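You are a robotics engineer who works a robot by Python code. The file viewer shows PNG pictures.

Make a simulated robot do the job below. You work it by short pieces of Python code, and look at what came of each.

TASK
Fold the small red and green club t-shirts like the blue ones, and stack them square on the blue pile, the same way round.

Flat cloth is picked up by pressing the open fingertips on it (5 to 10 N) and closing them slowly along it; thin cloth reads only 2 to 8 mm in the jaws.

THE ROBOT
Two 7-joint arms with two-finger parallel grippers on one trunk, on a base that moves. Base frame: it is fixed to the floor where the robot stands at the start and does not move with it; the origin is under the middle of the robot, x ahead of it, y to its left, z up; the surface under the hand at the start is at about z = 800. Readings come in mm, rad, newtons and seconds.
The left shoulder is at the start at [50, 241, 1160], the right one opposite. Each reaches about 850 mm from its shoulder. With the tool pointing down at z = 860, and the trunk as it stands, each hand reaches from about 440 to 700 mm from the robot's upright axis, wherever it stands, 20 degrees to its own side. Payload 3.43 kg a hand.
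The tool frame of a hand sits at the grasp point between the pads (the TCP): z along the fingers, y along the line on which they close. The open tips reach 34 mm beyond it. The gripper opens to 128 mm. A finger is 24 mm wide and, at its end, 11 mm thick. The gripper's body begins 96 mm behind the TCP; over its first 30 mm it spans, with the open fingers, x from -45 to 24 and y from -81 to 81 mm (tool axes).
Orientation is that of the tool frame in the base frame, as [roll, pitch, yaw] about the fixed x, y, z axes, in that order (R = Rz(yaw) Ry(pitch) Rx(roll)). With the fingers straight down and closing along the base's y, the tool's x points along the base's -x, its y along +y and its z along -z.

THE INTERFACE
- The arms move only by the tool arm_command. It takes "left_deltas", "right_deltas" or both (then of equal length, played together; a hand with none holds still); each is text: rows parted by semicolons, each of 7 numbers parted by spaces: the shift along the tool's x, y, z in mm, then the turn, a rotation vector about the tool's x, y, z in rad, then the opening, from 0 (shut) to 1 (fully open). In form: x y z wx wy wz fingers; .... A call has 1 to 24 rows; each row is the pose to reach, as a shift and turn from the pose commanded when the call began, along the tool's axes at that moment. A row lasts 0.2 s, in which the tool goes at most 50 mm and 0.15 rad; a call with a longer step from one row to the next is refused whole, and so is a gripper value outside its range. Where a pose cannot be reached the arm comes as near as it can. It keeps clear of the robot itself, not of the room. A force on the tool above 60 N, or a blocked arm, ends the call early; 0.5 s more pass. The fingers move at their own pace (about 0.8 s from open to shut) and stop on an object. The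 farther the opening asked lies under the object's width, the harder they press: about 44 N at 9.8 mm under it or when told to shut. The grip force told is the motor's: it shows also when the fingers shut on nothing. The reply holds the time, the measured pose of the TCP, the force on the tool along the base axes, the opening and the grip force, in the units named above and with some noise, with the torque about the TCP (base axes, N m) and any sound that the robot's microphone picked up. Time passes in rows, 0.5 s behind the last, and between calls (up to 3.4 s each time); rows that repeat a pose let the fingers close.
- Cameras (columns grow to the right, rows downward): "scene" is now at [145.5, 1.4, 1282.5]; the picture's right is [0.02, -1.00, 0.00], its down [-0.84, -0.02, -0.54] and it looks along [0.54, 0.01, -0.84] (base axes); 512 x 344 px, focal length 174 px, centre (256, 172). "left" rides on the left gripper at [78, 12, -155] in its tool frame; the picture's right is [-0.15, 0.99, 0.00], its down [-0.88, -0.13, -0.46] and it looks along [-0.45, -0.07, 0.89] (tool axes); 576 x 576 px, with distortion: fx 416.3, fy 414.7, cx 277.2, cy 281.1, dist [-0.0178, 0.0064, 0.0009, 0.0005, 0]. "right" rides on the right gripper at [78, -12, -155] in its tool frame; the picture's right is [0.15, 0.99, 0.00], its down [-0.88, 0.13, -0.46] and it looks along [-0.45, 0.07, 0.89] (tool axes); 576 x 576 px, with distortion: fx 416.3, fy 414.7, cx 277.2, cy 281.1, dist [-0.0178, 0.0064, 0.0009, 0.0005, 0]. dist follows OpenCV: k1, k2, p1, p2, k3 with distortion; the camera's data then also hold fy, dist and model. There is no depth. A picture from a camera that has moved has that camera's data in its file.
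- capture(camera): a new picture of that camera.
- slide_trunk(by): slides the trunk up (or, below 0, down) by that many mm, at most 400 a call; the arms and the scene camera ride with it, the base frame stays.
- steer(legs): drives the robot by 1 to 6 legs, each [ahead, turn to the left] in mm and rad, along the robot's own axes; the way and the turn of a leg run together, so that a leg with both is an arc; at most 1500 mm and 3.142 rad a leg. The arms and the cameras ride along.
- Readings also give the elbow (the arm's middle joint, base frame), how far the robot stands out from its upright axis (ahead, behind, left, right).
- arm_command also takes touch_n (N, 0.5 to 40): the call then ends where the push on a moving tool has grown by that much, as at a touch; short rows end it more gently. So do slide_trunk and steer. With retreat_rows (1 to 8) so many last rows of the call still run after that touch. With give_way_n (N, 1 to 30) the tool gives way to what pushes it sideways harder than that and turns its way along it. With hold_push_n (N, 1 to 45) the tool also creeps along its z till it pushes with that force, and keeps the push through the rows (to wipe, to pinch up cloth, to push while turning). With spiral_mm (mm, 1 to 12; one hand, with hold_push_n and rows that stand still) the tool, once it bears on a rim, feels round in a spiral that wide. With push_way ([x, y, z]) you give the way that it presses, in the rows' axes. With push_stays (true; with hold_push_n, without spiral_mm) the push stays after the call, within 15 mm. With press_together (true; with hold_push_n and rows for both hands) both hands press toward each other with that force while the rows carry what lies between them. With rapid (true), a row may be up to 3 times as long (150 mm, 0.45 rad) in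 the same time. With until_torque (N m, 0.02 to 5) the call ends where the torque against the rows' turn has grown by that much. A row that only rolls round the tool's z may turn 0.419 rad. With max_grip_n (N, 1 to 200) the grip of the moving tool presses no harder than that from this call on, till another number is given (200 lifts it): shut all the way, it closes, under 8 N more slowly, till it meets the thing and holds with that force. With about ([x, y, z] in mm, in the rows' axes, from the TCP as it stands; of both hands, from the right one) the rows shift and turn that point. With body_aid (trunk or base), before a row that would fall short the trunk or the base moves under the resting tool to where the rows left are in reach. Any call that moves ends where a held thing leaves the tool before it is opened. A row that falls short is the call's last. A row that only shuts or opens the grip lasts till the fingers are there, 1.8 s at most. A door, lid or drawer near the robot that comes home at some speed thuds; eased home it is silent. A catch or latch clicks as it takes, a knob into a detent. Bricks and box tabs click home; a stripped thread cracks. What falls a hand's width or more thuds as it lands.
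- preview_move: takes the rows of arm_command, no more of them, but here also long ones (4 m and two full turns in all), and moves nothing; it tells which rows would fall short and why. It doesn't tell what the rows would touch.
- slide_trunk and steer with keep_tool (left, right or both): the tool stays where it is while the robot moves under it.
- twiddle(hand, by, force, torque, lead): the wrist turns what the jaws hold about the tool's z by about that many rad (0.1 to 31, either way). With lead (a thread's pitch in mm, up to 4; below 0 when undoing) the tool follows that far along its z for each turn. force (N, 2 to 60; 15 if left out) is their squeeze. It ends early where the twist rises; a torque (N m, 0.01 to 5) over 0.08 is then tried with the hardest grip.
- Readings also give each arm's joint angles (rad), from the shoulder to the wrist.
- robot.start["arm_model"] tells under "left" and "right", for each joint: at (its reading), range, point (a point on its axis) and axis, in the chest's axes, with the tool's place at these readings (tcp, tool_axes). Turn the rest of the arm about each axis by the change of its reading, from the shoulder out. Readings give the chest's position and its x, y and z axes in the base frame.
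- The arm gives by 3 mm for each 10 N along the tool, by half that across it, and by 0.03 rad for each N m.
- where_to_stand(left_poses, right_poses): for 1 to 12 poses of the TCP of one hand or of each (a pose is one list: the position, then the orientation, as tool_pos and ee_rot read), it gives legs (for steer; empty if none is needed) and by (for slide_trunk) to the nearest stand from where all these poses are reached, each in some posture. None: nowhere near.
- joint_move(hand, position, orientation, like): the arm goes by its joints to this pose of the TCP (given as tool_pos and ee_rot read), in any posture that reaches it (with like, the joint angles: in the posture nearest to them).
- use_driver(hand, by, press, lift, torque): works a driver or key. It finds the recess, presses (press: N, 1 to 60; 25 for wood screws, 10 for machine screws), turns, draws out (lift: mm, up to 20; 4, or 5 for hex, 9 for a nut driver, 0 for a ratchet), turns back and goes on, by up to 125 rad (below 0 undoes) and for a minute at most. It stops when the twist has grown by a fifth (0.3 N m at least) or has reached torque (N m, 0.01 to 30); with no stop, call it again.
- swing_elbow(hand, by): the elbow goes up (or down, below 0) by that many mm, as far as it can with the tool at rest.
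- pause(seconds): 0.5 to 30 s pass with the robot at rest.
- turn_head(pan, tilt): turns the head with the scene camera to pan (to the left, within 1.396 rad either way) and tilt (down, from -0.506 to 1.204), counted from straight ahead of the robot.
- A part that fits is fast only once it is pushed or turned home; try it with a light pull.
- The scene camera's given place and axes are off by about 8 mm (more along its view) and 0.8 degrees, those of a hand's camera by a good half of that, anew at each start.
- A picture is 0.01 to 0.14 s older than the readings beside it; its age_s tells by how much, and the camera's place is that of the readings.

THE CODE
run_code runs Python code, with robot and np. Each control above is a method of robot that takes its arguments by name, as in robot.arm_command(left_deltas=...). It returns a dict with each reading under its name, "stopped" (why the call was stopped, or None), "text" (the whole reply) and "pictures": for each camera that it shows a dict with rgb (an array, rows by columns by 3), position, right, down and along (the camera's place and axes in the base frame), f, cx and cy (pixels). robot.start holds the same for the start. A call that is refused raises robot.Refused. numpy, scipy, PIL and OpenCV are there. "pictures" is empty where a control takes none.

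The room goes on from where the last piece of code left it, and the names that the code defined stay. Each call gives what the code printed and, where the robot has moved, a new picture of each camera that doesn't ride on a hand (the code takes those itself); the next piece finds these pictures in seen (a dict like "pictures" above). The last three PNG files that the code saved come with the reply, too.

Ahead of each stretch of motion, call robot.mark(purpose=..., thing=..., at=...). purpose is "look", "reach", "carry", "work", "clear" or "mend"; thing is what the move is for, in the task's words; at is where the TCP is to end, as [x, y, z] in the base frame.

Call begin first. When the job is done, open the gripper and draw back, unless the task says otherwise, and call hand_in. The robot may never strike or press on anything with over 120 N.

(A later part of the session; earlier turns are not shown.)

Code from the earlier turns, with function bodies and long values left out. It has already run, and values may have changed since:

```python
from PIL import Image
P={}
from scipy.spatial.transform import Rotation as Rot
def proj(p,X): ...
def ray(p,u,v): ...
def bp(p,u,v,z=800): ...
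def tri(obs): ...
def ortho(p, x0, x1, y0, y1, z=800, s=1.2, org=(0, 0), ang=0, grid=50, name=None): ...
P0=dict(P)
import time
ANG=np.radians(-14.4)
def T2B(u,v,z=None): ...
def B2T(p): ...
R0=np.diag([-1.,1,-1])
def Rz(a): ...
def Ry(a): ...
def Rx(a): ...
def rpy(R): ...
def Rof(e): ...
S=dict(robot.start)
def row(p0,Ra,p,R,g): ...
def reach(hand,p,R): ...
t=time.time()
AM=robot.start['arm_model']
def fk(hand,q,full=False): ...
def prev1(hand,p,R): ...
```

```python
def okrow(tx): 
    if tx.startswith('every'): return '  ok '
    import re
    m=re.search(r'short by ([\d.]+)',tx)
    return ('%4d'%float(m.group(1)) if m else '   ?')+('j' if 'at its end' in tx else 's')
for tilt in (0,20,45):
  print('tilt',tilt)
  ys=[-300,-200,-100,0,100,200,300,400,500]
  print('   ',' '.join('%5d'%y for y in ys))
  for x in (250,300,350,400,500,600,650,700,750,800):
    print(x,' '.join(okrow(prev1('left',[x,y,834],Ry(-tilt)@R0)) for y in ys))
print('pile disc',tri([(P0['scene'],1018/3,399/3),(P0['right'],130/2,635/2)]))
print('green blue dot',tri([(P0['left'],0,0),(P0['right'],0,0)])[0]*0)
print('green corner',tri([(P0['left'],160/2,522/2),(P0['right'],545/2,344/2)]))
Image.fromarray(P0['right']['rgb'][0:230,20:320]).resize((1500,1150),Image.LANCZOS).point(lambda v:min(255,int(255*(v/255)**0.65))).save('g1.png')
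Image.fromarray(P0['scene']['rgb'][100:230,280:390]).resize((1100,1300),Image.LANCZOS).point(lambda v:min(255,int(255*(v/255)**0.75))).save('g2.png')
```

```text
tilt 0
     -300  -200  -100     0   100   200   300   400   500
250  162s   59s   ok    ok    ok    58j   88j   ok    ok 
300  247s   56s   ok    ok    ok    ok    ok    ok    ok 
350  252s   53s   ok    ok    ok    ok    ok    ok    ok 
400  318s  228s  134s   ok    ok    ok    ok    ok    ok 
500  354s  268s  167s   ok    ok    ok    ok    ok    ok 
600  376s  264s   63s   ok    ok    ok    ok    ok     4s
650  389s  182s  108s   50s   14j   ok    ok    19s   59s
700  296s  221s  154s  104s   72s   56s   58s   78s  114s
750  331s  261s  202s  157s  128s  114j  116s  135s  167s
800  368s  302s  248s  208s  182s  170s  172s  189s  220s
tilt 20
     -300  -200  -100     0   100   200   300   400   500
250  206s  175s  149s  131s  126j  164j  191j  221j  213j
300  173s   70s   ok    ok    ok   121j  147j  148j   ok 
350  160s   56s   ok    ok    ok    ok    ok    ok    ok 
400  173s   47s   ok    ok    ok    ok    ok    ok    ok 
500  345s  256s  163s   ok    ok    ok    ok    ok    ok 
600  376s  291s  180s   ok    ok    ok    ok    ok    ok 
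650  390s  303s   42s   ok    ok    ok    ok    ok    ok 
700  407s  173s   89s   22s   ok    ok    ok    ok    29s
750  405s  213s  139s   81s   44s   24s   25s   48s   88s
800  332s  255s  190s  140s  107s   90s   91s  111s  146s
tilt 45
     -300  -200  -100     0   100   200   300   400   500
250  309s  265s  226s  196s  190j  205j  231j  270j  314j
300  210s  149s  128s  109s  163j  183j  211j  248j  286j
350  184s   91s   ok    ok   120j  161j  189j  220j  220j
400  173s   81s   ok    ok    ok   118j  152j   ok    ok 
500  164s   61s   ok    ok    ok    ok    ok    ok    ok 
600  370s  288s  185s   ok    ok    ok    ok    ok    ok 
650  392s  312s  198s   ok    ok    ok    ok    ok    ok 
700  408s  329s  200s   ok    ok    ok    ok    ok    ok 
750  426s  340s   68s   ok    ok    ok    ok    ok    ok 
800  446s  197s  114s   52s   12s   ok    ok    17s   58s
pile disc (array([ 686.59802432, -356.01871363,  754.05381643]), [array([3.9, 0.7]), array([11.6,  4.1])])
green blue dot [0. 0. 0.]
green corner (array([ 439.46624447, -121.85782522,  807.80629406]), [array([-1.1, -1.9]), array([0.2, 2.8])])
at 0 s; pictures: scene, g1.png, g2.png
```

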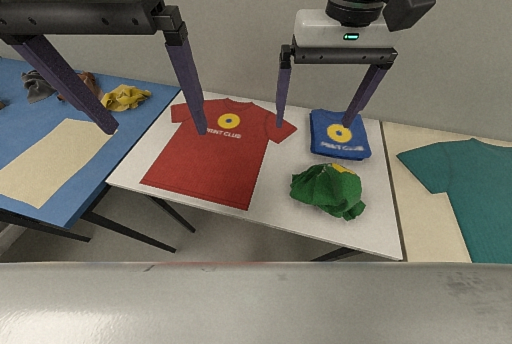

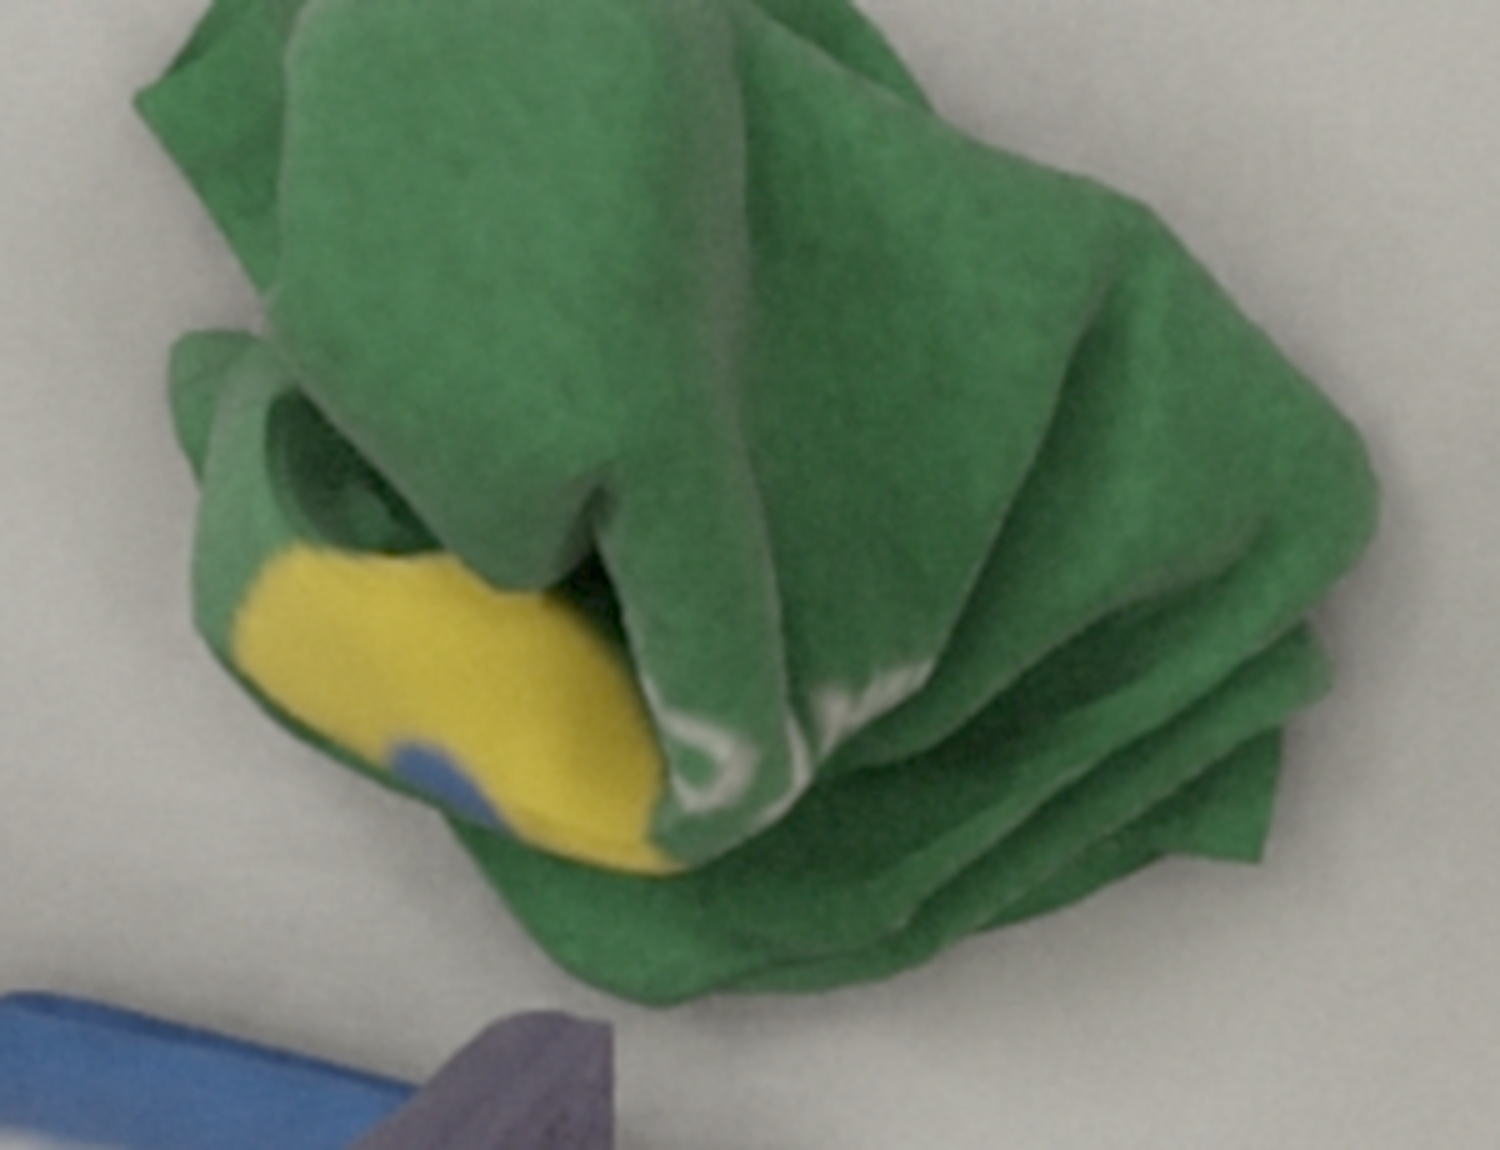

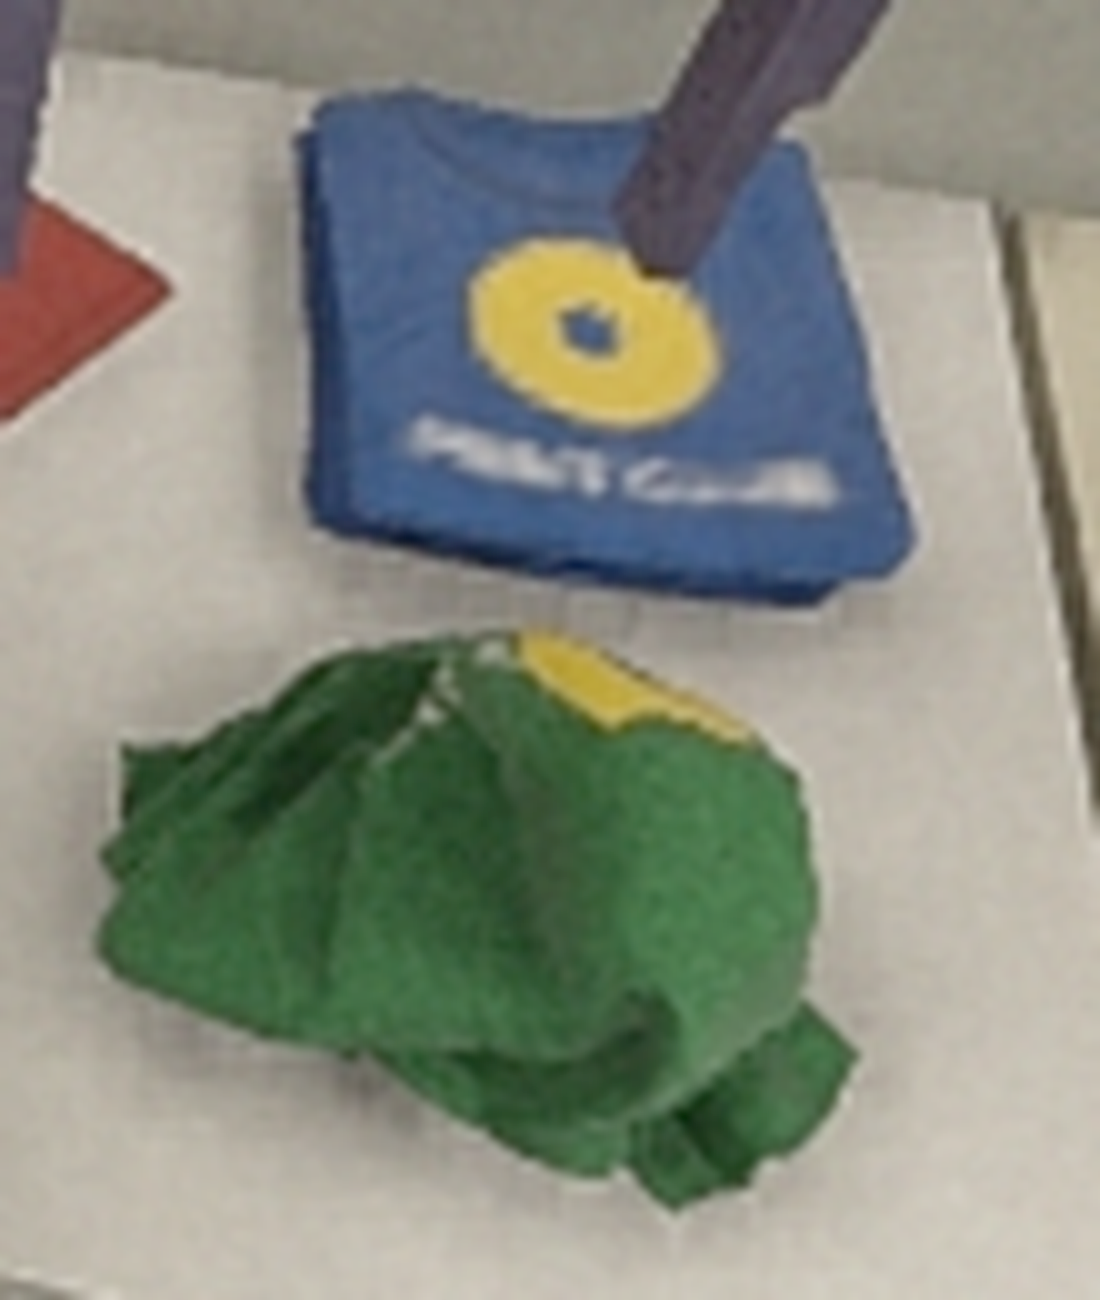

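```python
for p in ([650,240,834],[750,240,834],[780,150,834],[700,-100,834]):
    r=reach('left',p,R0); print(p,r['text'].replace('\n',' '))
pl=[list(T2B(750,446,834))+list(rpy(Rz(-14.4)@R0))]; pr=[list(T2B(750,116,834))+list(rpy(Rz(-14.4)@R0))]
print(robot.where_to_stand(left_poses=pl,right_poses=pr)['text'])
pl=[list(T2B(650,446,834))+list(rpy(Rz(-14.4)@R0))]; pr=[list(T2B(650,116,834))+list(rpy(Rz(-14.4)@R0))]
print(robot.where_to_stand(left_poses=pl,right_poses=pr)['text'])
for z in (900,834,780,740):
    print(z,[ (x,okrow(prev1('left',[x,0,z],R0))) for x in (100,150,180,210,240,270)])
print(prev1('left',[150,0,780],R0))
Image.fromarray(P0['left']['rgb'][0:80,40:320]).resize((1400,400),Image.LANCZOS).point(lambda v:min(255,int(255*(v/255)**0.6))).save('g1.png')
```

```text
[650, 240, 834] legs: [[75.0, 0.0], [0.0, -0.262]] by: 0.0
[750, 240, 834] legs: [[150.0, 0.0], [0.0, -0.262]] by: 0.0
[780, 150, 834] legs: [[0.0, 0.785], [106.1, 0.0], [0.0, -1.833]] by: 0.0
[700, -100, 834] legs: [[0.0, 0.785], [106.1, 0.0], [0.0, -1.833]] by: 0.0
legs: [[0.0, 0.785], [318.2, 0.0], [0.0, -1.047]]
by: 0.0
legs: [[0.0, 0.785], [318.2, 0.0], [0.0, -1.047]]
by: 0.0
900 [(100, ' 227s'), (150, ' 174s'), (180, ' 137s'), (210, '  90s'), (240, '  25s'), (270, '  ok ')]
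834 [(100, ' 255s'), (150, ' 198s'), (180, ' 158s'), (210, ' 106s'), (240, '  ok '), (270, '  ok ')]
780 [(100, ' 279s'), (150, ' 222s'), (180, ' 177s'), (210, '  86s'), (240, '  ok '), (270, '  ok ')]
740 [(100, ' 299s'), (150, ' 238s'), (180, ' 146s'), (210, '  95s'), (240, '  ok '), (270, '  ok ')]
left hand would fall short: row 1 (row 1: the arm would meet the robot's body; short by 222.0 mm and 0.0 rad; no clear posture reaches the last pose from here; it does with the base -100.0 mm ahead and 0.0 to the left; it does with the tool turned by [0.0, 0.524, 0.0] rad about the base axes; with body_aid the robot looks for a place from which the rows are in reach)
at 0 s; pictures: scene, g1.png
```

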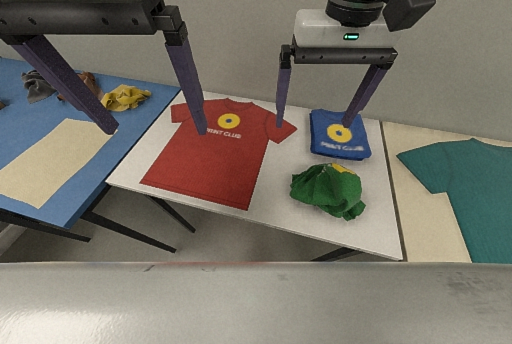

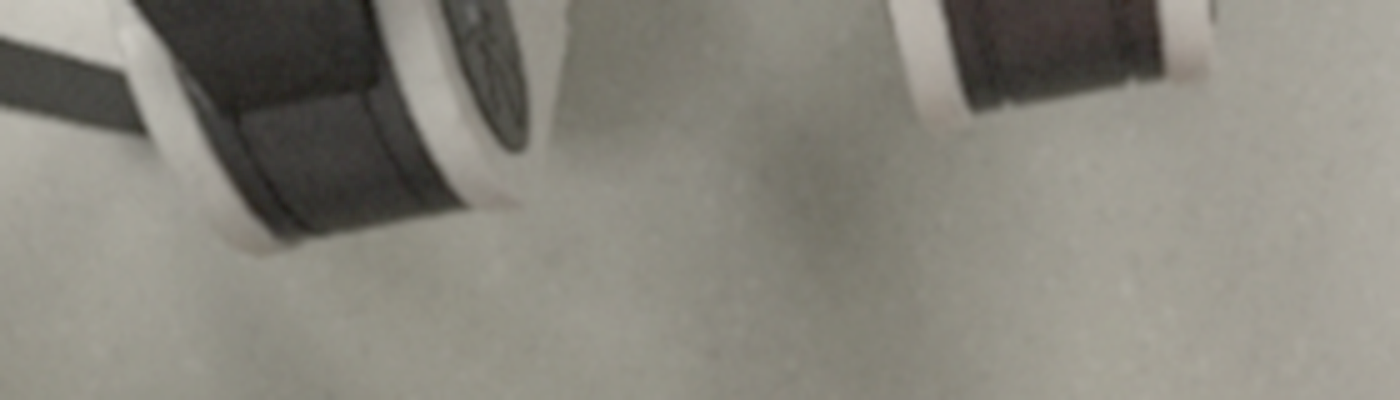

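```python
for z in (800,760):
  for R,nm in ((Ry(50)@R0,'back50'),(Rx(-60)@Rz(180)@R0,'side')):
    for x in (0,40,80,120,160,200):
        tx=prev1('left',[x,0,z],R)
        print(z,nm,x,tx[:230].replace('left hand would fall short: row 1 ',''))
```

```text
800 back50 0 (row 1: the arm would meet the robot's body; short by 241.0 mm and 0.419 rad; no clear posture reaches the last pose from here; it does with the base -200.0 mm ahead and 0.0 to the left; with body
800 back50 40 (row 1: the arm would meet the robot's body; short by 198.0 mm and 0.367 rad; no clear posture reaches the last pose from here; it does with the base -100.0 mm ahead and 0.0 to the left; with body
800 back50 80 (row 1: the arm would meet the robot's body; short by 99.0 mm and 0.192 rad; no clear posture reaches the last pose from here; it does with the base -100.0 mm ahead and 0.0 to the left; with body_
800 back50 120 (row 1: the arm would meet the robot's body; short by 37.0 mm and 0.07 rad; no clear posture reaches the last pose from here; it does with the base -100.0 mm ahead and 0.0 to the left; with body_a
800 back50 160 every row is in reach
800 back50 200 every row is in reach
800 side 0 (row 1: joint 4 at its end (1 is at the shoulder); short by 400.0 mm and 2.496 rad; no clear posture reaches the last pose from here; it does with the base -200.0 mm ahead and 0.0 to the left; wit
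800 side 40 (row 1: joint 4 at its end (1 is at the shoulder); short by 376.0 mm and 2.478 rad; no clear posture reaches the last pose from here; it does with the base -200.0 mm ahead and 0.0 to the left; wit
800 side 80 (row 1: joint 4 at its end (1 is at the shoulder); short by 352.0 mm and 2.443 rad; no clear posture reaches the last pose from here; it does with the base -100.0 mm ahead and 0.0 to the left; wit
800 side 120 (row 1: joint 4 at its end (1 is at the shoulder); short by 331.0 mm and 2.409 rad; no clear posture reaches the last pose from here; it does with the base -100.0 mm ahead and 0.0 to the left; wit
800 side 160 (row 1: joint 4 at its end (1 is at the shoulder); short by 312.0 mm and 2.391 rad; the last pose is in reach with the trunk moved by 50.0 mm; with body_aid the robot looks for a place from which 
800 side 200 (row 1: joint 4 at its end (1 is at the shoulder); short by 294.0 mm and 2.339 rad; another posture of the arm reaches the last pose; with body_aid the robot looks for a place from which the rows 
760 back50 0 (row 1: the arm would meet the robot's body; short by 254.0 mm and 0.419 rad; no clear posture reaches the last pose from here; it does with the base -200.0 mm ahead and 0.0 to the left; with body
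760 back50 40 (row 1: the arm would meet the robot's body; short by 159.0 mm and 0.279 rad; no clear posture reaches the last pose from here; it does with the base -100.0 mm ahead and 0.0 to the left; with body
760 back50 80 (row 1: the arm would meet the robot's body; short by 105.0 mm and 0.192 rad; no clear posture reaches the last pose from here; it does with the base -100.0 mm ahead and 0.0 to the left; with body
760 back50 120 (row 1: the arm would meet the robot's body; short by 40.0 mm and 0.07 rad; no clear posture reaches the last pose from here; it does with the base -100.0 mm ahead and 0.0 to the left; with body_a
760 back50 160 every row is in reach
760 back50 200 every row is in reach
760 side 0 (row 1: joint 4 at its end (1 is at the shoulder); short by 426.0 mm and 2.513 rad; no clear posture reaches the last pose from here; it does with the base -200.0 mm ahead and 0.0 to the left; wit
760 side 40 (row 1: joint 4 at its end (1 is at the shoulder); short by 402.0 mm and 2.496 rad; no clear posture reaches the last pose from here; it does with the base -200.0 mm ahead and 0.0 to the left; wit
760 side 80 (row 1: joint 4 at its end (1 is at the shoulder); short by 380.0 mm and 2.461 rad; no clear posture reaches the last pose from here; it does with the base -100.0 mm ahead and 0.0 to the left; wit
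760 side 120 (row 1: joint 4 at its end (1 is at the shoulder); short by 359.0 mm and 2.443 rad; no clear posture reaches the last pose from here; it does with the base -100.0 mm ahead and 0.0 to the left; wit
760 side 160 (row 1: joint 4 at its end (1 is at the shoulder); short by 339.0 mm and 2.409 rad; another posture of the arm reaches the last pose; with body_aid the robot looks for a place from which the rows 
760 side 200 (row 1: joint 4 at its end (1 is at the shoulder); short by 323.0 mm and 2.374 rad; another posture of the arm reaches the last pose; with body_aid the robot looks for a place from which the rows
at 0 s; pictures: scene
```

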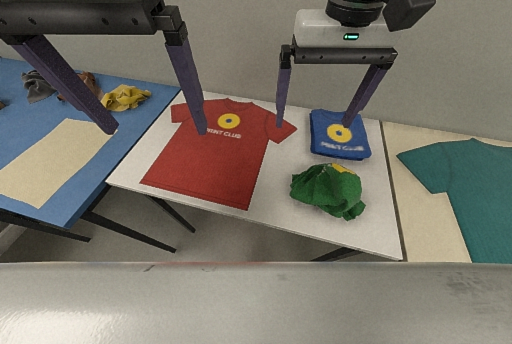

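```python
for z in (800,):
  for y in (0,60,120,180,240):
    res=[]
    for x in range(40,200,15):
        tx=prev1('left',[x,y,z],Ry(50)@R0)
        res.append('%d:%s'%(x,'ok' if tx.startswith('every') else ('B' if "robot's body" in tx else 'j')))
    print(z,y,' '.join(res))

from scipy.interpolate import CubicSpline, PchipInterpolator
from scipy.spatial.transform import Slerp, RotationSpline
RT=Rz(np.degrees(ANG))
CMD={}
def upd(r):
    for k,v in r.items():
        if k not in('pictures',): S[k]=v
def meas(h):  # measured pose in the table frame
    return RT.T@np.array(S[h+'_tool_pos']), RT.T@Rof(S[h+'_ee_rot'])
def sync(h,g=None,contact=False):
    p,R=meas(h)
    if contact:
        F=RT.T@np.array(S[h+'_wrist_force']); z=R[:,2]
        p=p-(0.3*(F@z)*z+0.15*(F-(F@z)*z))
    CMD[h]=[p,R,CMD[h][2] if g is None else g]
for h in('left','right'): sync(h,1.0)
def O(yaw=0,tilt=0,tdir=0):
    # tool down, turned by yaw about the vertical, then the fingers leant by tilt toward direction tdir (table frame, degrees)
    return Rz(tdir)@Ry(-tilt)@Rz(-tdir)@Rz(yaw)@R0
def tip2tcp(p,R): return np.array(p,float)-34*R[:,2]
def show(r=None):
    if r is not None and r.get('stopped'): print('STOPPED:',r['stopped'])
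    for h in('left','right'):
        p,R=meas(h); print(h,'tcp',p.round(1),'tip',(p+34*R[:,2]).round(1),'F',S[h+'_wrist_force'],'gap',S[h+'_finger_gap'],'grip',S[h+'_grasp_force'],'q',np.round(S[h+'_joint angles'],2),'elb',B2T(S[h+'_elbow']).round())
    b=S['robot x, y, heading']; print('t',S['time'],'base(T)',B2T(b[:2]).round(1),round(np.degrees(b[2]-ANG),1),'chest z',S['chest position'][2])
    if r is not None:
        for l in r['text'].split('\n'):
            if not any(l.startswith(a) for a in('time','left_','right_','trunk tr','robot x','stands','chest','head')): print('>>',l)
def mkpath(wps,n=None,v=35,w=0.13,ease=True,start=None,lin=False,tail=0):
    # wps: {hand:[(tcp,R,g),...]}, the same count for each hand; gives {hand:[(p,R,g)...]} per row
    hs=list(wps); W={h:[tuple((start or CMD)[h])]+[(np.array(a[0],float),a[1],a[2]) for a in wps[h]] for h in hs}
    m=len(W[hs[0]]); seg=[]
    for i in range(m-1):
        seg.append(max(max(np.linalg.norm(W[h][i+1][0]-W[h][i][0])/v, Rot.from_matrix(W[h][i][1].T@W[h][i+1][1]).magnitude()/w,0.05) for h in hs))
    s=np.r_[0,np.cumsum(seg)]; F={}
    for h in hs:
        Pp=np.array([a[0] for a in W[h]])
        fp=(lambda t,Pp=Pp:np.stack([np.interp(t,s,Pp[:,k]) for k in range(3)],-1)) if (lin or m==2) else PchipInterpolator(s,Pp)
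        F[h]=(fp,Slerp(s,Rot.from_matrix([a[1] for a in W[h]])),np.array([a[2] for a in W[h]]))
    N=n or max(1,int(np.ceil(s[-1]+(2 if ease else 0))))
    while True:
        vel=np.ones(N)
        if ease and N>=5: vel[[0,-1]]=0.3; vel[[1,-2]]=0.7
        t=np.clip(np.cumsum(vel)/vel.sum()*s[-1],0,s[-1])
        out={h:list(zip(F[h][0](t),F[h][1](t).as_matrix(),np.interp(t,s,F[h][2]))) for h in hs}
        ok=True
        for h in hs:
            L=[W[h][0]]+out[h]
            for a,b in zip(L[:-1],L[1:]):
                if np.linalg.norm(a[0]-b[0])>49 or Rot.from_matrix(a[1].T@b[1]).magnitude()>0.148: ok=False
        if ok: break
        N+=1
    for h in hs: out[h]+=[out[h][-1]]*tail
    return out
def txt(path,i0=0,i1=None):
    return {h+'_deltas':'; '.join(row(CMD[h][0],CMD[h][1],p,R,g) for p,R,g in path[h][i0:i1]) for h in path}
def plen(path): return len(next(iter(path.values())))
def pv(path):
    n=plen(path); idx=list(range(n)) if n<=24 else sorted(set(np.linspace(0,n-1,24).round().astype(int)))
    tx=robot.preview_move(**txt({h:[path[h][i] for i in idx] for h in path}))['text']; print(n,'rows:',tx); return tx.startswith('every')
def play(path,quiet=False,**kw):
    n=plen(path); k=int(np.ceil(n/24)); cuts=np.linspace(0,n,k+1).round().astype(int)
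    for a,b in zip(cuts[:-1],cuts[1:]):
        r=robot.arm_command(**txt(path,a,b),**kw); upd(r)
        for h in path:
            CMD[h]=list(path[h][b-1])
            if r['stopped'] or 'hold_push_n' in kw: sync(h,contact=True)
            elif np.linalg.norm(meas(h)[0]-CMD[h][0])>6: print('!!',h,'off by',(meas(h)[0]-CMD[h][0]).round(1))
        if r['stopped']: break
    if not quiet: show(r)
    return r
def mark(purpose,thing,at): robot.mark(purpose=purpose,thing=thing,at=[float(a) for a in RT@np.array(at,float)])
def drive(legs,**kw):
    r=robot.steer(legs=legs,**kw); upd(r)
    for h in('left','right'): sync(h)
    show(r); return r
HIST=[]
def cap(c):
    r=robot.capture(camera=c); p=r['pictures'][c]; p['t']=S['time']; p['cam']=c; P[c]=p; HIST.append(p); return p
def save(p,name,k=2,gam=1.0,box=None):
    a=p['rgb'] if box is None else p['rgb'][box[1]:box[3],box[0]:box[2]]
    Image.fromarray(a).resize((int(a.shape[1]*k),int(a.shape[0]*k)),Image.LANCZOS).point(lambda v:min(255,int(255*(v/255)**gam))).save(name)
show()
```

```text
800 0 40:B 55:B 70:B 85:B 100:B 115:B 130:B 145:ok 160:ok 175:ok 190:ok
800 60 40:B 55:B 70:B 85:B 100:B 115:B 130:B 145:ok 160:ok 175:ok 190:ok
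800 120 40:B 55:B 70:B 85:B 100:B 115:B 130:B 145:ok 160:ok 175:ok 190:ok
800 180 40:B 55:B 70:B 85:B 100:B 115:B 130:B 145:ok 160:ok 175:ok 190:ok
800 240 40:B 55:B 70:B 85:B 100:B 115:B 130:B 145:ok 160:ok 175:ok 190:ok
left tcp [ 294.3  228.5 1136.7] tip [ 294.3  228.5 1102.7] F [0.0, 0.0, 0.0] gap 128.0 grip 0.1 q [ 2.18  0.7  -1.54  1.96  2.17 -1.77  1.32] elb [ 140.  477. 1302.]
right tcp [ 440.1  -11.6 1074.7] tip [ 440.1  -11.6 1040.7] F [0.0, 0.0, 0.0] gap 128.0 grip 0.1 q [ 1.95  0.57 -1.57  1.76 -1.21  1.71 -1.93] elb [ 390. -305. 1261.]
t 0.0 base(T) [-0.1 -0.5] 14.6 chest z 1159.5
at 0 s; pictures: scene
```

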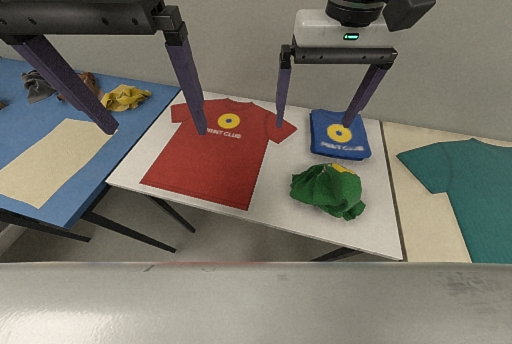

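```python
mark('reach','red club t-shirt',[735,440,834])
r=drive([[0,0.967],[136,0],[92,-1.152]])
for c in('scene','left','right'): cap(c)
ortho(P['scene'],200,900,-350,650,s=1.3,ang=ANG,name='a.png')
ortho(P['left'],200,900,-350,650,s=1.3,ang=ANG,name='b.png')
ortho(P['right'],200,900,-350,650,s=1.3,ang=ANG,name='c.png')
```

```text
left tcp [ 450.9  347.3 1136.6] tip [ 450.9  347.3 1102.6] F [-4.1, 0.9, 1.1] gap 128.0 grip 0.0 q [ 2.18  0.7  -1.54  1.96  2.17 -1.77  1.32] elb [ 349.  621. 1302.]
right tcp [ 545.5   82.6 1074.6] tip [ 545.5   82.6 1040.6] F [0.8, -0.5, -0.4] gap 128.0 grip 0.0 q [ 1.95  0.57 -1.57  1.76 -1.22  1.71 -1.93] elb [ 438. -194. 1261.]
t 7.0 base(T) [114.  185.2] 3.1 chest z 1159.5
at 7 s; pictures: scene, a.png, b.png, c.png
```

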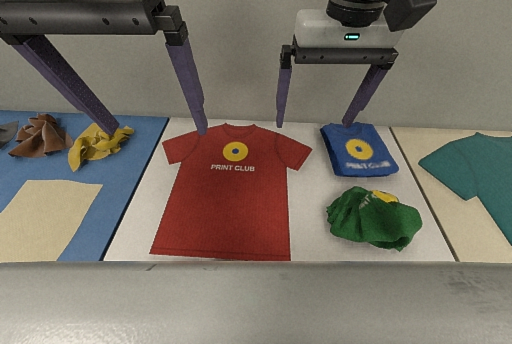

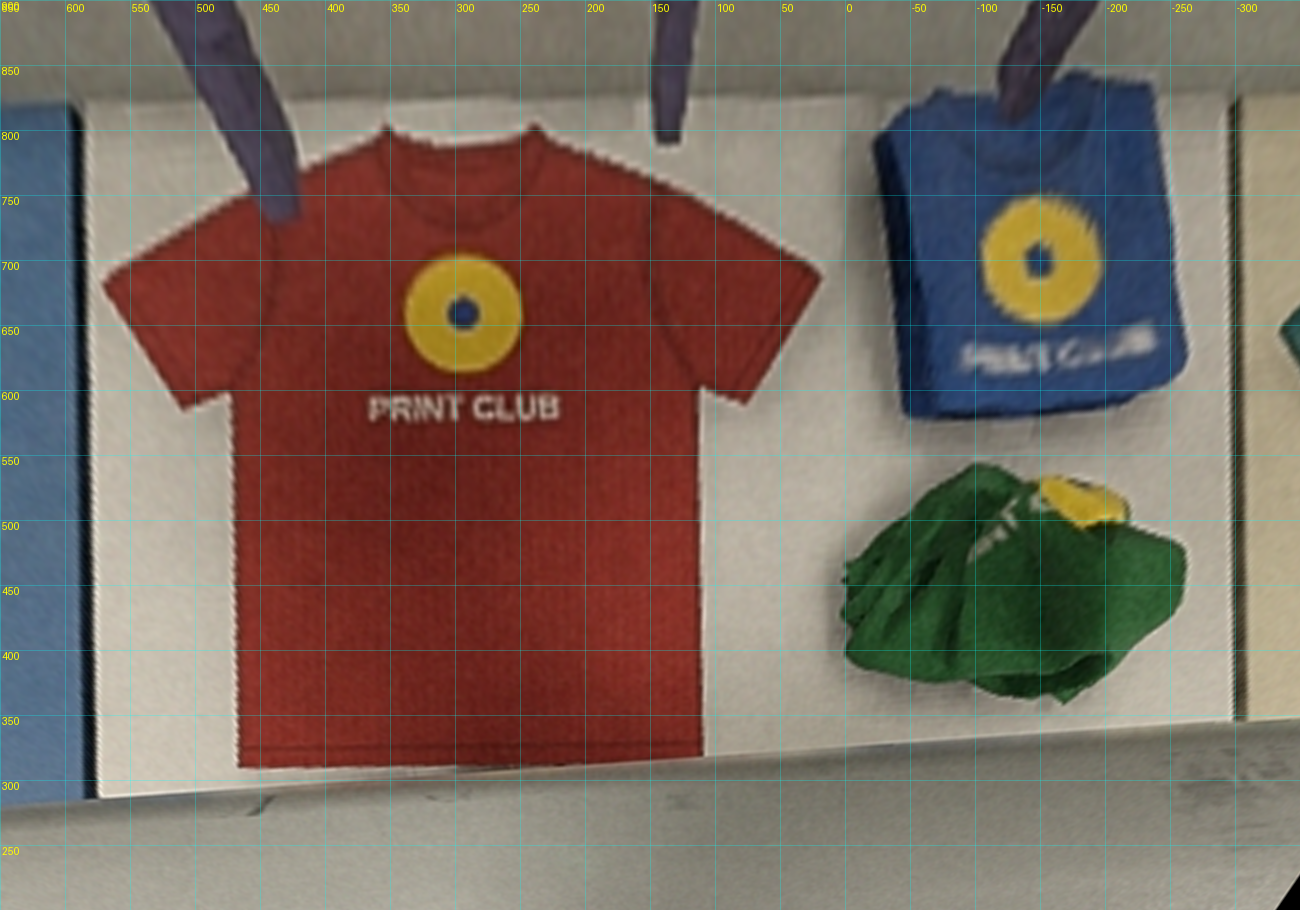

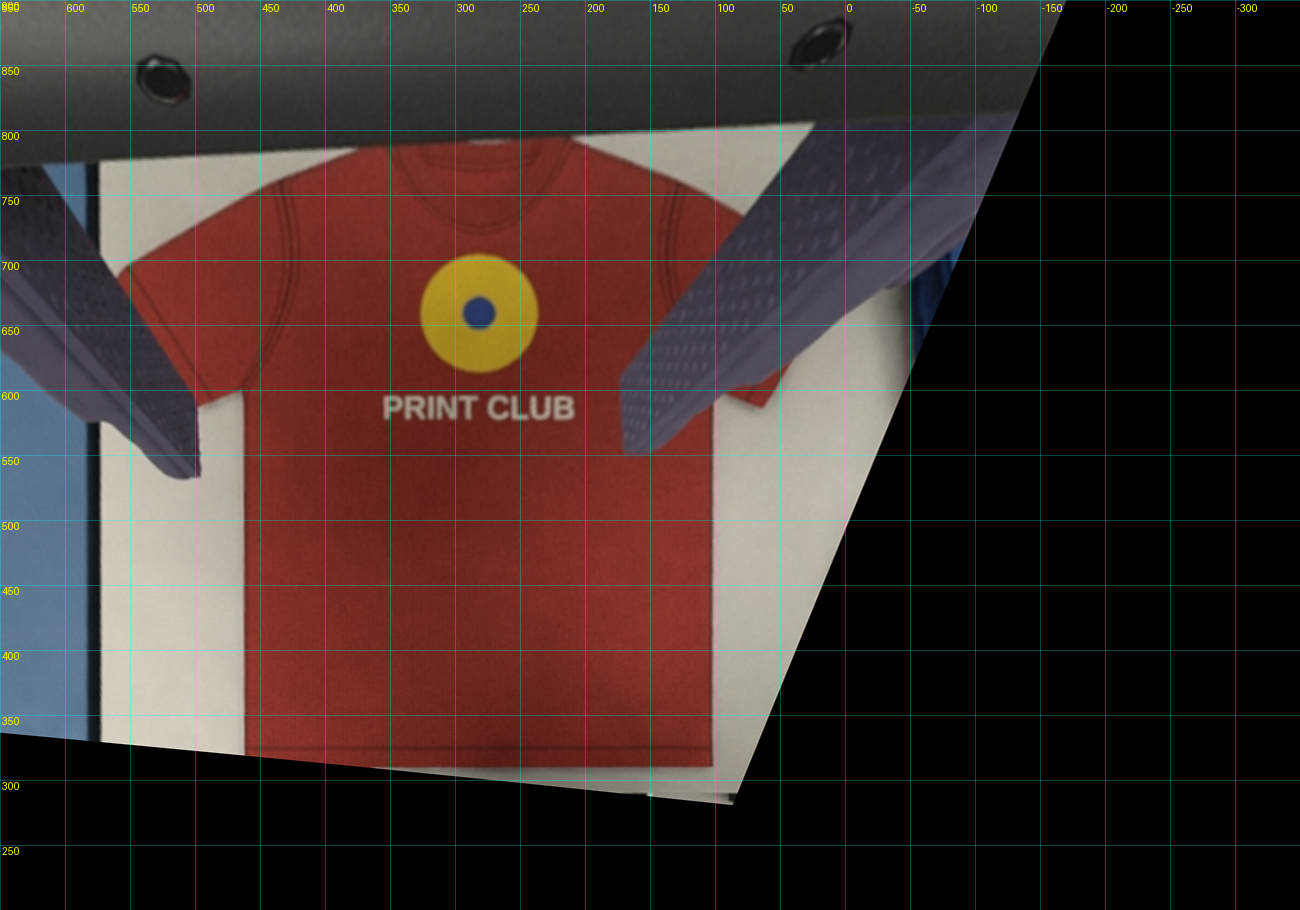

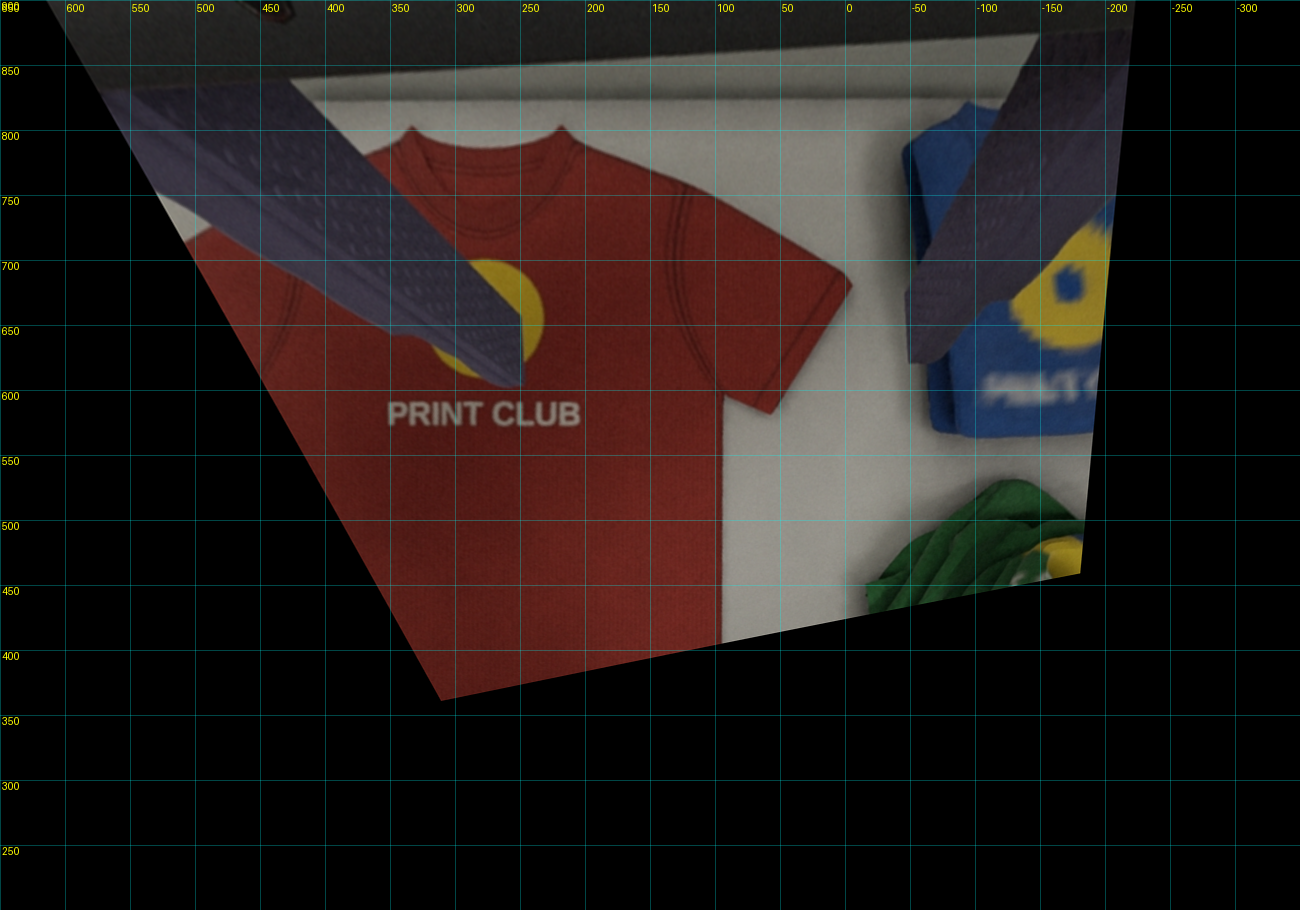

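```python
def chest():
    return np.array(S['chest position']),np.array(S['chest axes']).T
def ik_track(h,path,base=None,q0=None,dz=0):
    # rough local IK along a path (table frame); base=(u,v,heading deg)
    if base is None:
        cp,cR=chest(); cp=RT.T@cp; cR=RT.T@cR
    else: cp=np.array([base[0],base[1],S['chest position'][2]+dz]); cR=Rz(base[2])
    q=np.array(S[h+'_joint angles'] if q0 is None else q0,float); rng=np.array(AM[h]['range']); out=[]
    for p,R,g in path:
        pt=cR.T@(p-cp); Rt=cR.T@R
        for it in range(40):
            t,Rc,pts,axs=fk(h,q,True)
            e=np.r_[(pt-t)/300,Rot.from_matrix(Rt@Rc.T).as_rotvec()]
            if np.linalg.norm(e)<1e-3: break
            J=np.vstack([np.cross(axs,t-pts).T/300,axs.T])
            mid=rng.mean(1); half=(rng[:,1]-rng[:,0])/2; x=(q-mid)/half
            Wt=1/(1+ (np.abs(x)**8)*20)
            dq=Wt*(J.T@np.linalg.solve((J*Wt)@J.T+1e-3*np.eye(6),e))
            q=np.clip(q+dq*min(1,0.2/np.abs(dq).max()),rng[:,0]+.03,rng[:,1]-.03)
        t,Rc,pts,axs=fk(h,q,True)
        out.append((q.copy(),np.linalg.norm(pt-t),Rot.from_matrix(Rt@Rc.T).magnitude(),(cR@pts.T).T+cp))
    return out
g0=46/128
for yl,yr in((90,-90),(-90,90)):
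    print(yl,yr)
    wp={}
    for h,y,v in(('left',yl,440),('right',yr,120)):
        wp[h]=[([722,v,900],O(y),g0),([722,v,832],O(y),g0),(tip2tcp([750,v,1000],O(y,30)),O(y,30),0),(tip2tcp([785,v,1270],O(y,65)),O(y,65),0),(tip2tcp([570,v,1020],O(y,25)),O(y,25),0),([390,v,840],O(y,0),0)]
    pa=mkpath(wp); pv(pa)
    for h in wp:
        o=ik_track(h,pa[h]); Q=np.array([a[0] for a in o]); print(h,Q.min(0).round(2),Q.max(0).round(2),max(a[1] for a in o))
```

```text
90 -90
46 rows: every row is in reach
left [ 1.45  0.38 -1.81  0.84  1.15 -1.77  1.32] [ 2.17  1.18 -1.52  2.43  2.15 -1.19  2.81] 0.1658209425387883
right [ 1.44  0.13 -1.79  0.81 -2.05  1.34 -1.91] [ 2.16  0.56 -1.57  2.3  -1.22  1.71  0.33] 0.1680043791777345
-90 90
46 rows: right hand would fall short: row 5, 6, 7, 8, 9, 10, 11, 12, 13, 14, 15, 16, 17, 18, 19, 20, 21 (row 5: joint 7 at its end (1 is at the shoulder); short by 39.0 mm and 0.227 rad; another posture of the arm reaches the last pose; with body_aid the robot looks for a place from which the rows are in reach)
left [ 1.34  0.39 -1.69  0.84  1.07 -1.78 -1.17] [ 2.17  1.19 -1.32  2.43  2.14 -1.29  1.25] 0.16942171805620912
right [ 1.47  0.18 -2.37  0.92 -1.79  0.81 -2.97] [ 2.68  0.56 -1.41  2.3  -1.22  1.79 -1.98] 7.804997549028696
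at 7 s; pictures: scene
```

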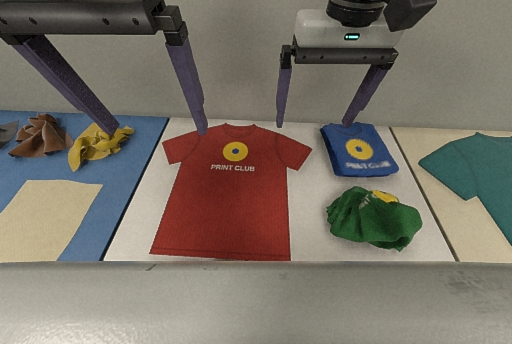

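```python
mark('reach','red club t-shirt, shoulders',[722,440,834])
wp={'left':[([660,425,980],O(-70),0.5),([722,440,868],O(-90),g0)],'right':[([685,112,960],O(-70),0.5),([722,120,868],O(-90),g0)]}
pa=mkpath(wp,v=40)
if pv(pa):
    play(pa)
    for c in('scene','left','right'): cap(c)
    save(P['left'],'a.png',1.6,0.75); save(P['right'],'b.png',1.6,0.7)
    A=ortho(P['left'],620,860,250,580,s=2.5,ang=ANG,grid=20); B=ortho(P['right'],620,860,-70,260,s=2.5,ang=ANG,grid=20)
    I=Image.new('RGB',(A.width*2,A.height)); I.paste(A,(0,0)); I.paste(B,(A.width,0)); I.save('c.png')
```

```text
16 rows: every row is in reach
left tcp [721.5 439.7 867.6] tip [721.6 439.9 833.6] F [-3.1, 2.4, -0.2] gap 44.8 grip 0.0 q [ 1.51  0.4  -1.66  0.87  1.6  -1.45 -1.15] elb [ 442.  543. 1140.]
right tcp [722.  119.8 867.4] tip [722.  119.6 833.4] F [-0.3, -0.3, -0.6] gap 47.6 grip 0.0 q [ 1.58  0.13 -1.84  0.84 -1.38  1.38 -0.84] elb [ 490.  -62. 1157.]
t 10.9 base(T) [114.  185.3] 3.1 chest z 1159.6
>> left joints allow a turn about the tool's z of: [1.745, -4.189]
>> right joints allow a turn about the tool's z of: [3.84, -2.094]
at 11 s; pictures: scene, a.png, b.png, c.png
```

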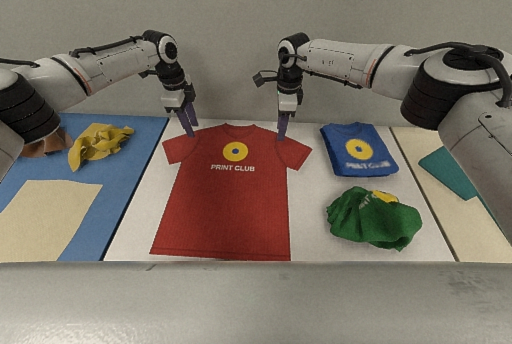

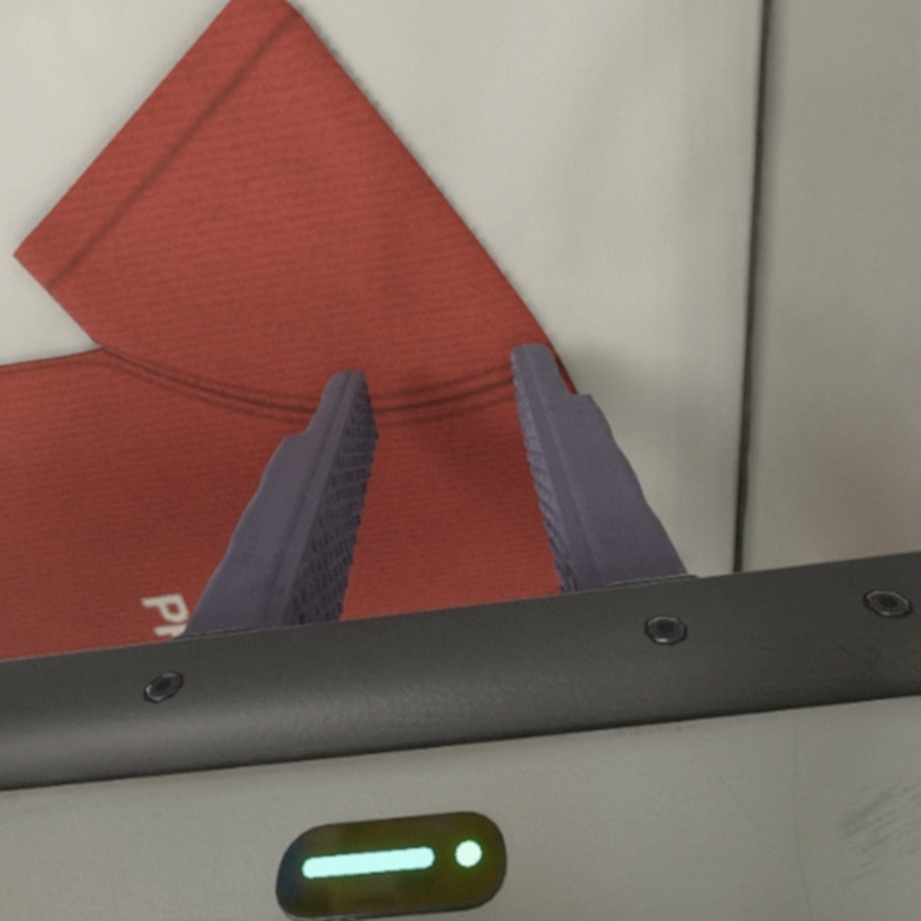

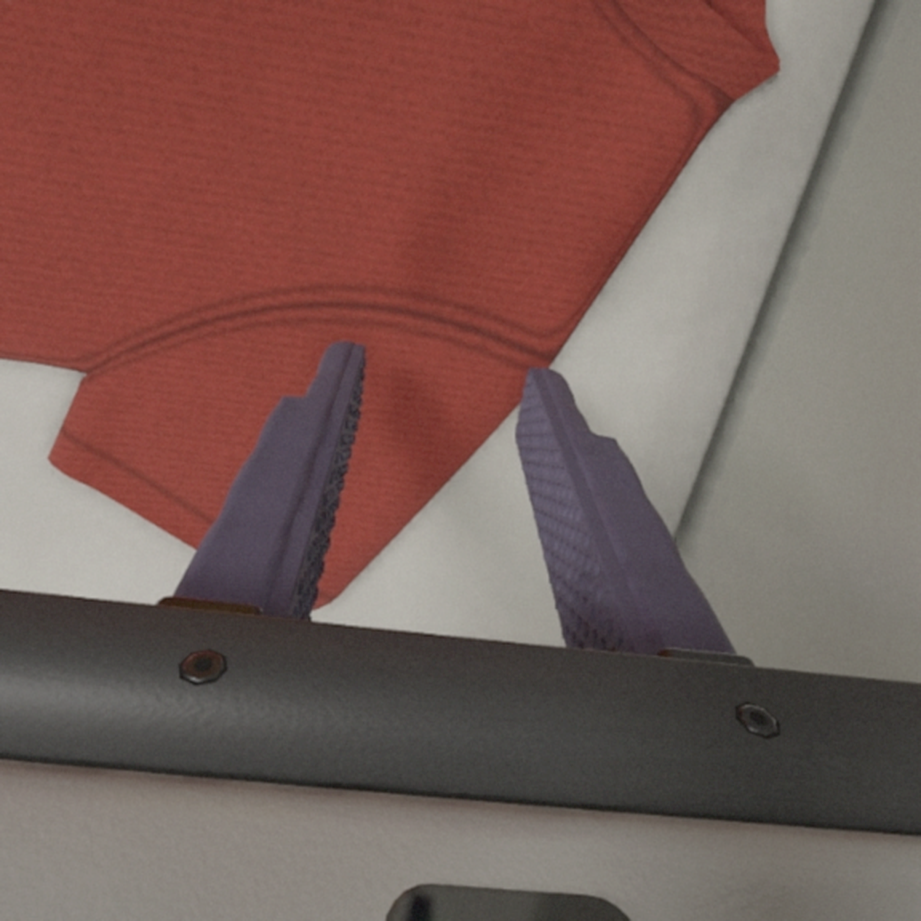

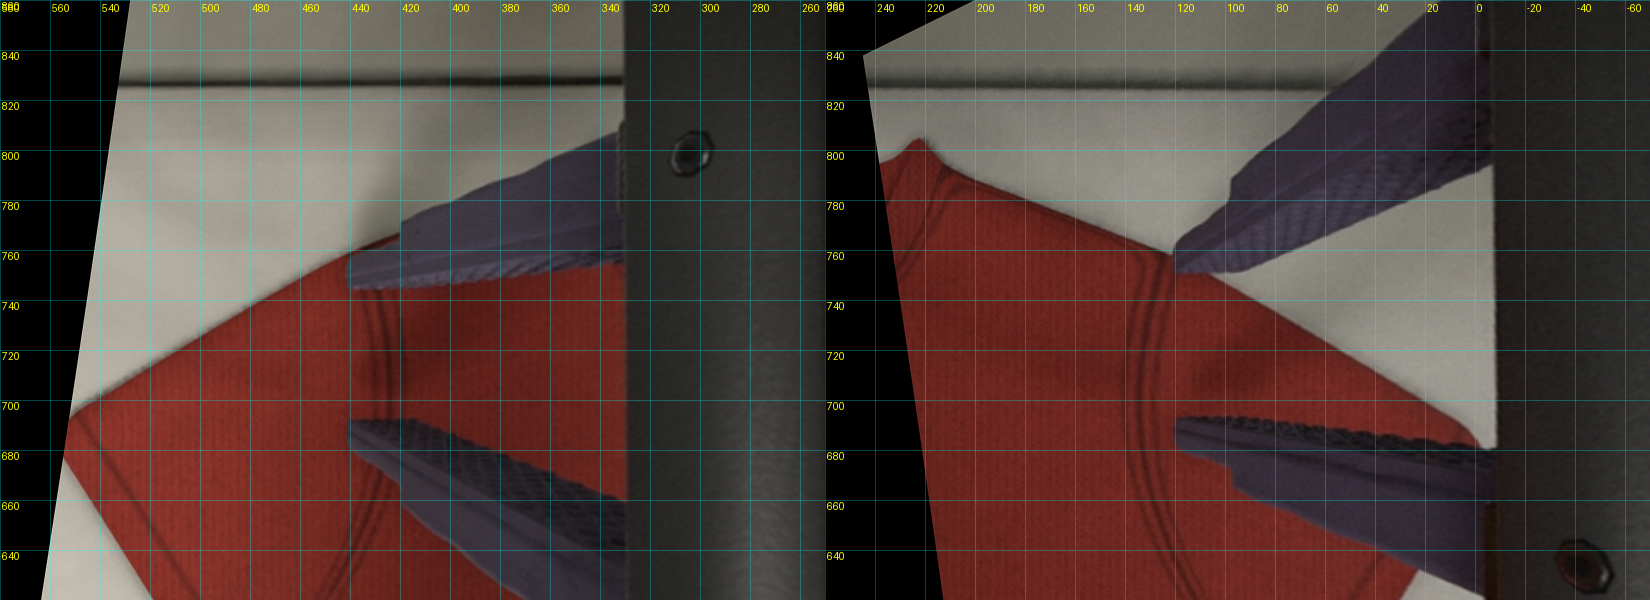

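```python
wp={'left':[([722,440,826],O(-90),g0)],'right':[([721,120,826],O(-90),g0)]}
r=play(mkpath(wp,n=9,ease=False),touch_n=6)
def pinch(hands,F=8,n=10,pre=3,post=3,shift=None,**kw):
    path={}
    for h in hands:
        p,R,g=CMD[h]; sh=np.zeros(3) if not shift or h not in shift else np.array(shift[h],float)
        path[h]=[(p,R,g)]*pre+[(p+sh*(i+1)/n,R,g*(1-(i+1)/n)) for i in range(n)]+[(p+sh,R,0.)]*post
    return play(path,hold_push_n=F,**kw)
if r['stopped']:
    r=pinch(['left','right'])
    for c in('left','right'): cap(c)
    save(P['left'],'a.png',1.6,0.75); save(P['right'],'b.png',1.6,0.7)
```

```text
STOPPED: stopped in row 9 (left hand): the force on the tool changed by as much as was asked; the commanded pose now lies on the row's line, as far along as the tool got
left tcp [722.6 440.4 836.9] tip [722.6 440.6 802.9] F [-2.0, 0.7, 1.8] gap 44.8 grip 0.0 q [ 1.45  0.38 -1.66  0.83  1.57 -1.4  -1.17] elb [ 442.  537. 1123.]
right tcp [720.6 120.1 836.2] tip [720.6 120.  802.2] F [-1.2, 0.7, 0.9] gap 43.6 grip 0.1 q [ 1.52  0.12 -1.86  0.81 -1.4   1.34 -0.85] elb [ 489.  -58. 1140.]
t 13.2 base(T) [114.  185.2] 3.1 chest z 1159.6
>> left joints allow a turn about the tool's z of: [1.745, -4.189]
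>> right joints allow a turn about the tool's z of: [3.84, -2.094]
>> stopped in row 9 (left hand): the force on the tool changed by as much as was asked; the commanded pose now lies on the row's line, as far along as the tool got
left tcp [721.5 439.5 836.5] tip [721.6 439.4 802.5] F [-3.9, 1.7, 7.9] gap 3.2 grip 43.8 q [ 1.44  0.38 -1.64  0.83  1.57 -1.4  -1.17] elb [ 442.  538. 1121.]
right tcp [721.6 120.1 835.6] tip [721.6 120.2 801.6] F [-0.7, 0.7, 8.1] gap 4.8 grip 5.8 q [ 1.52  0.12 -1.85  0.79 -1.4   1.33 -0.86] elb [ 489.  -57. 1138.]
t 37.3 base(T) [114.  185.3] 3.1 chest z 1159.7
>> left joints allow a turn about the tool's z of: [1.745, -4.189]
>> right joints allow a turn about the tool's z of: [3.84, -2.094]
at 37 s; pictures: scene, a.png, b.png
```

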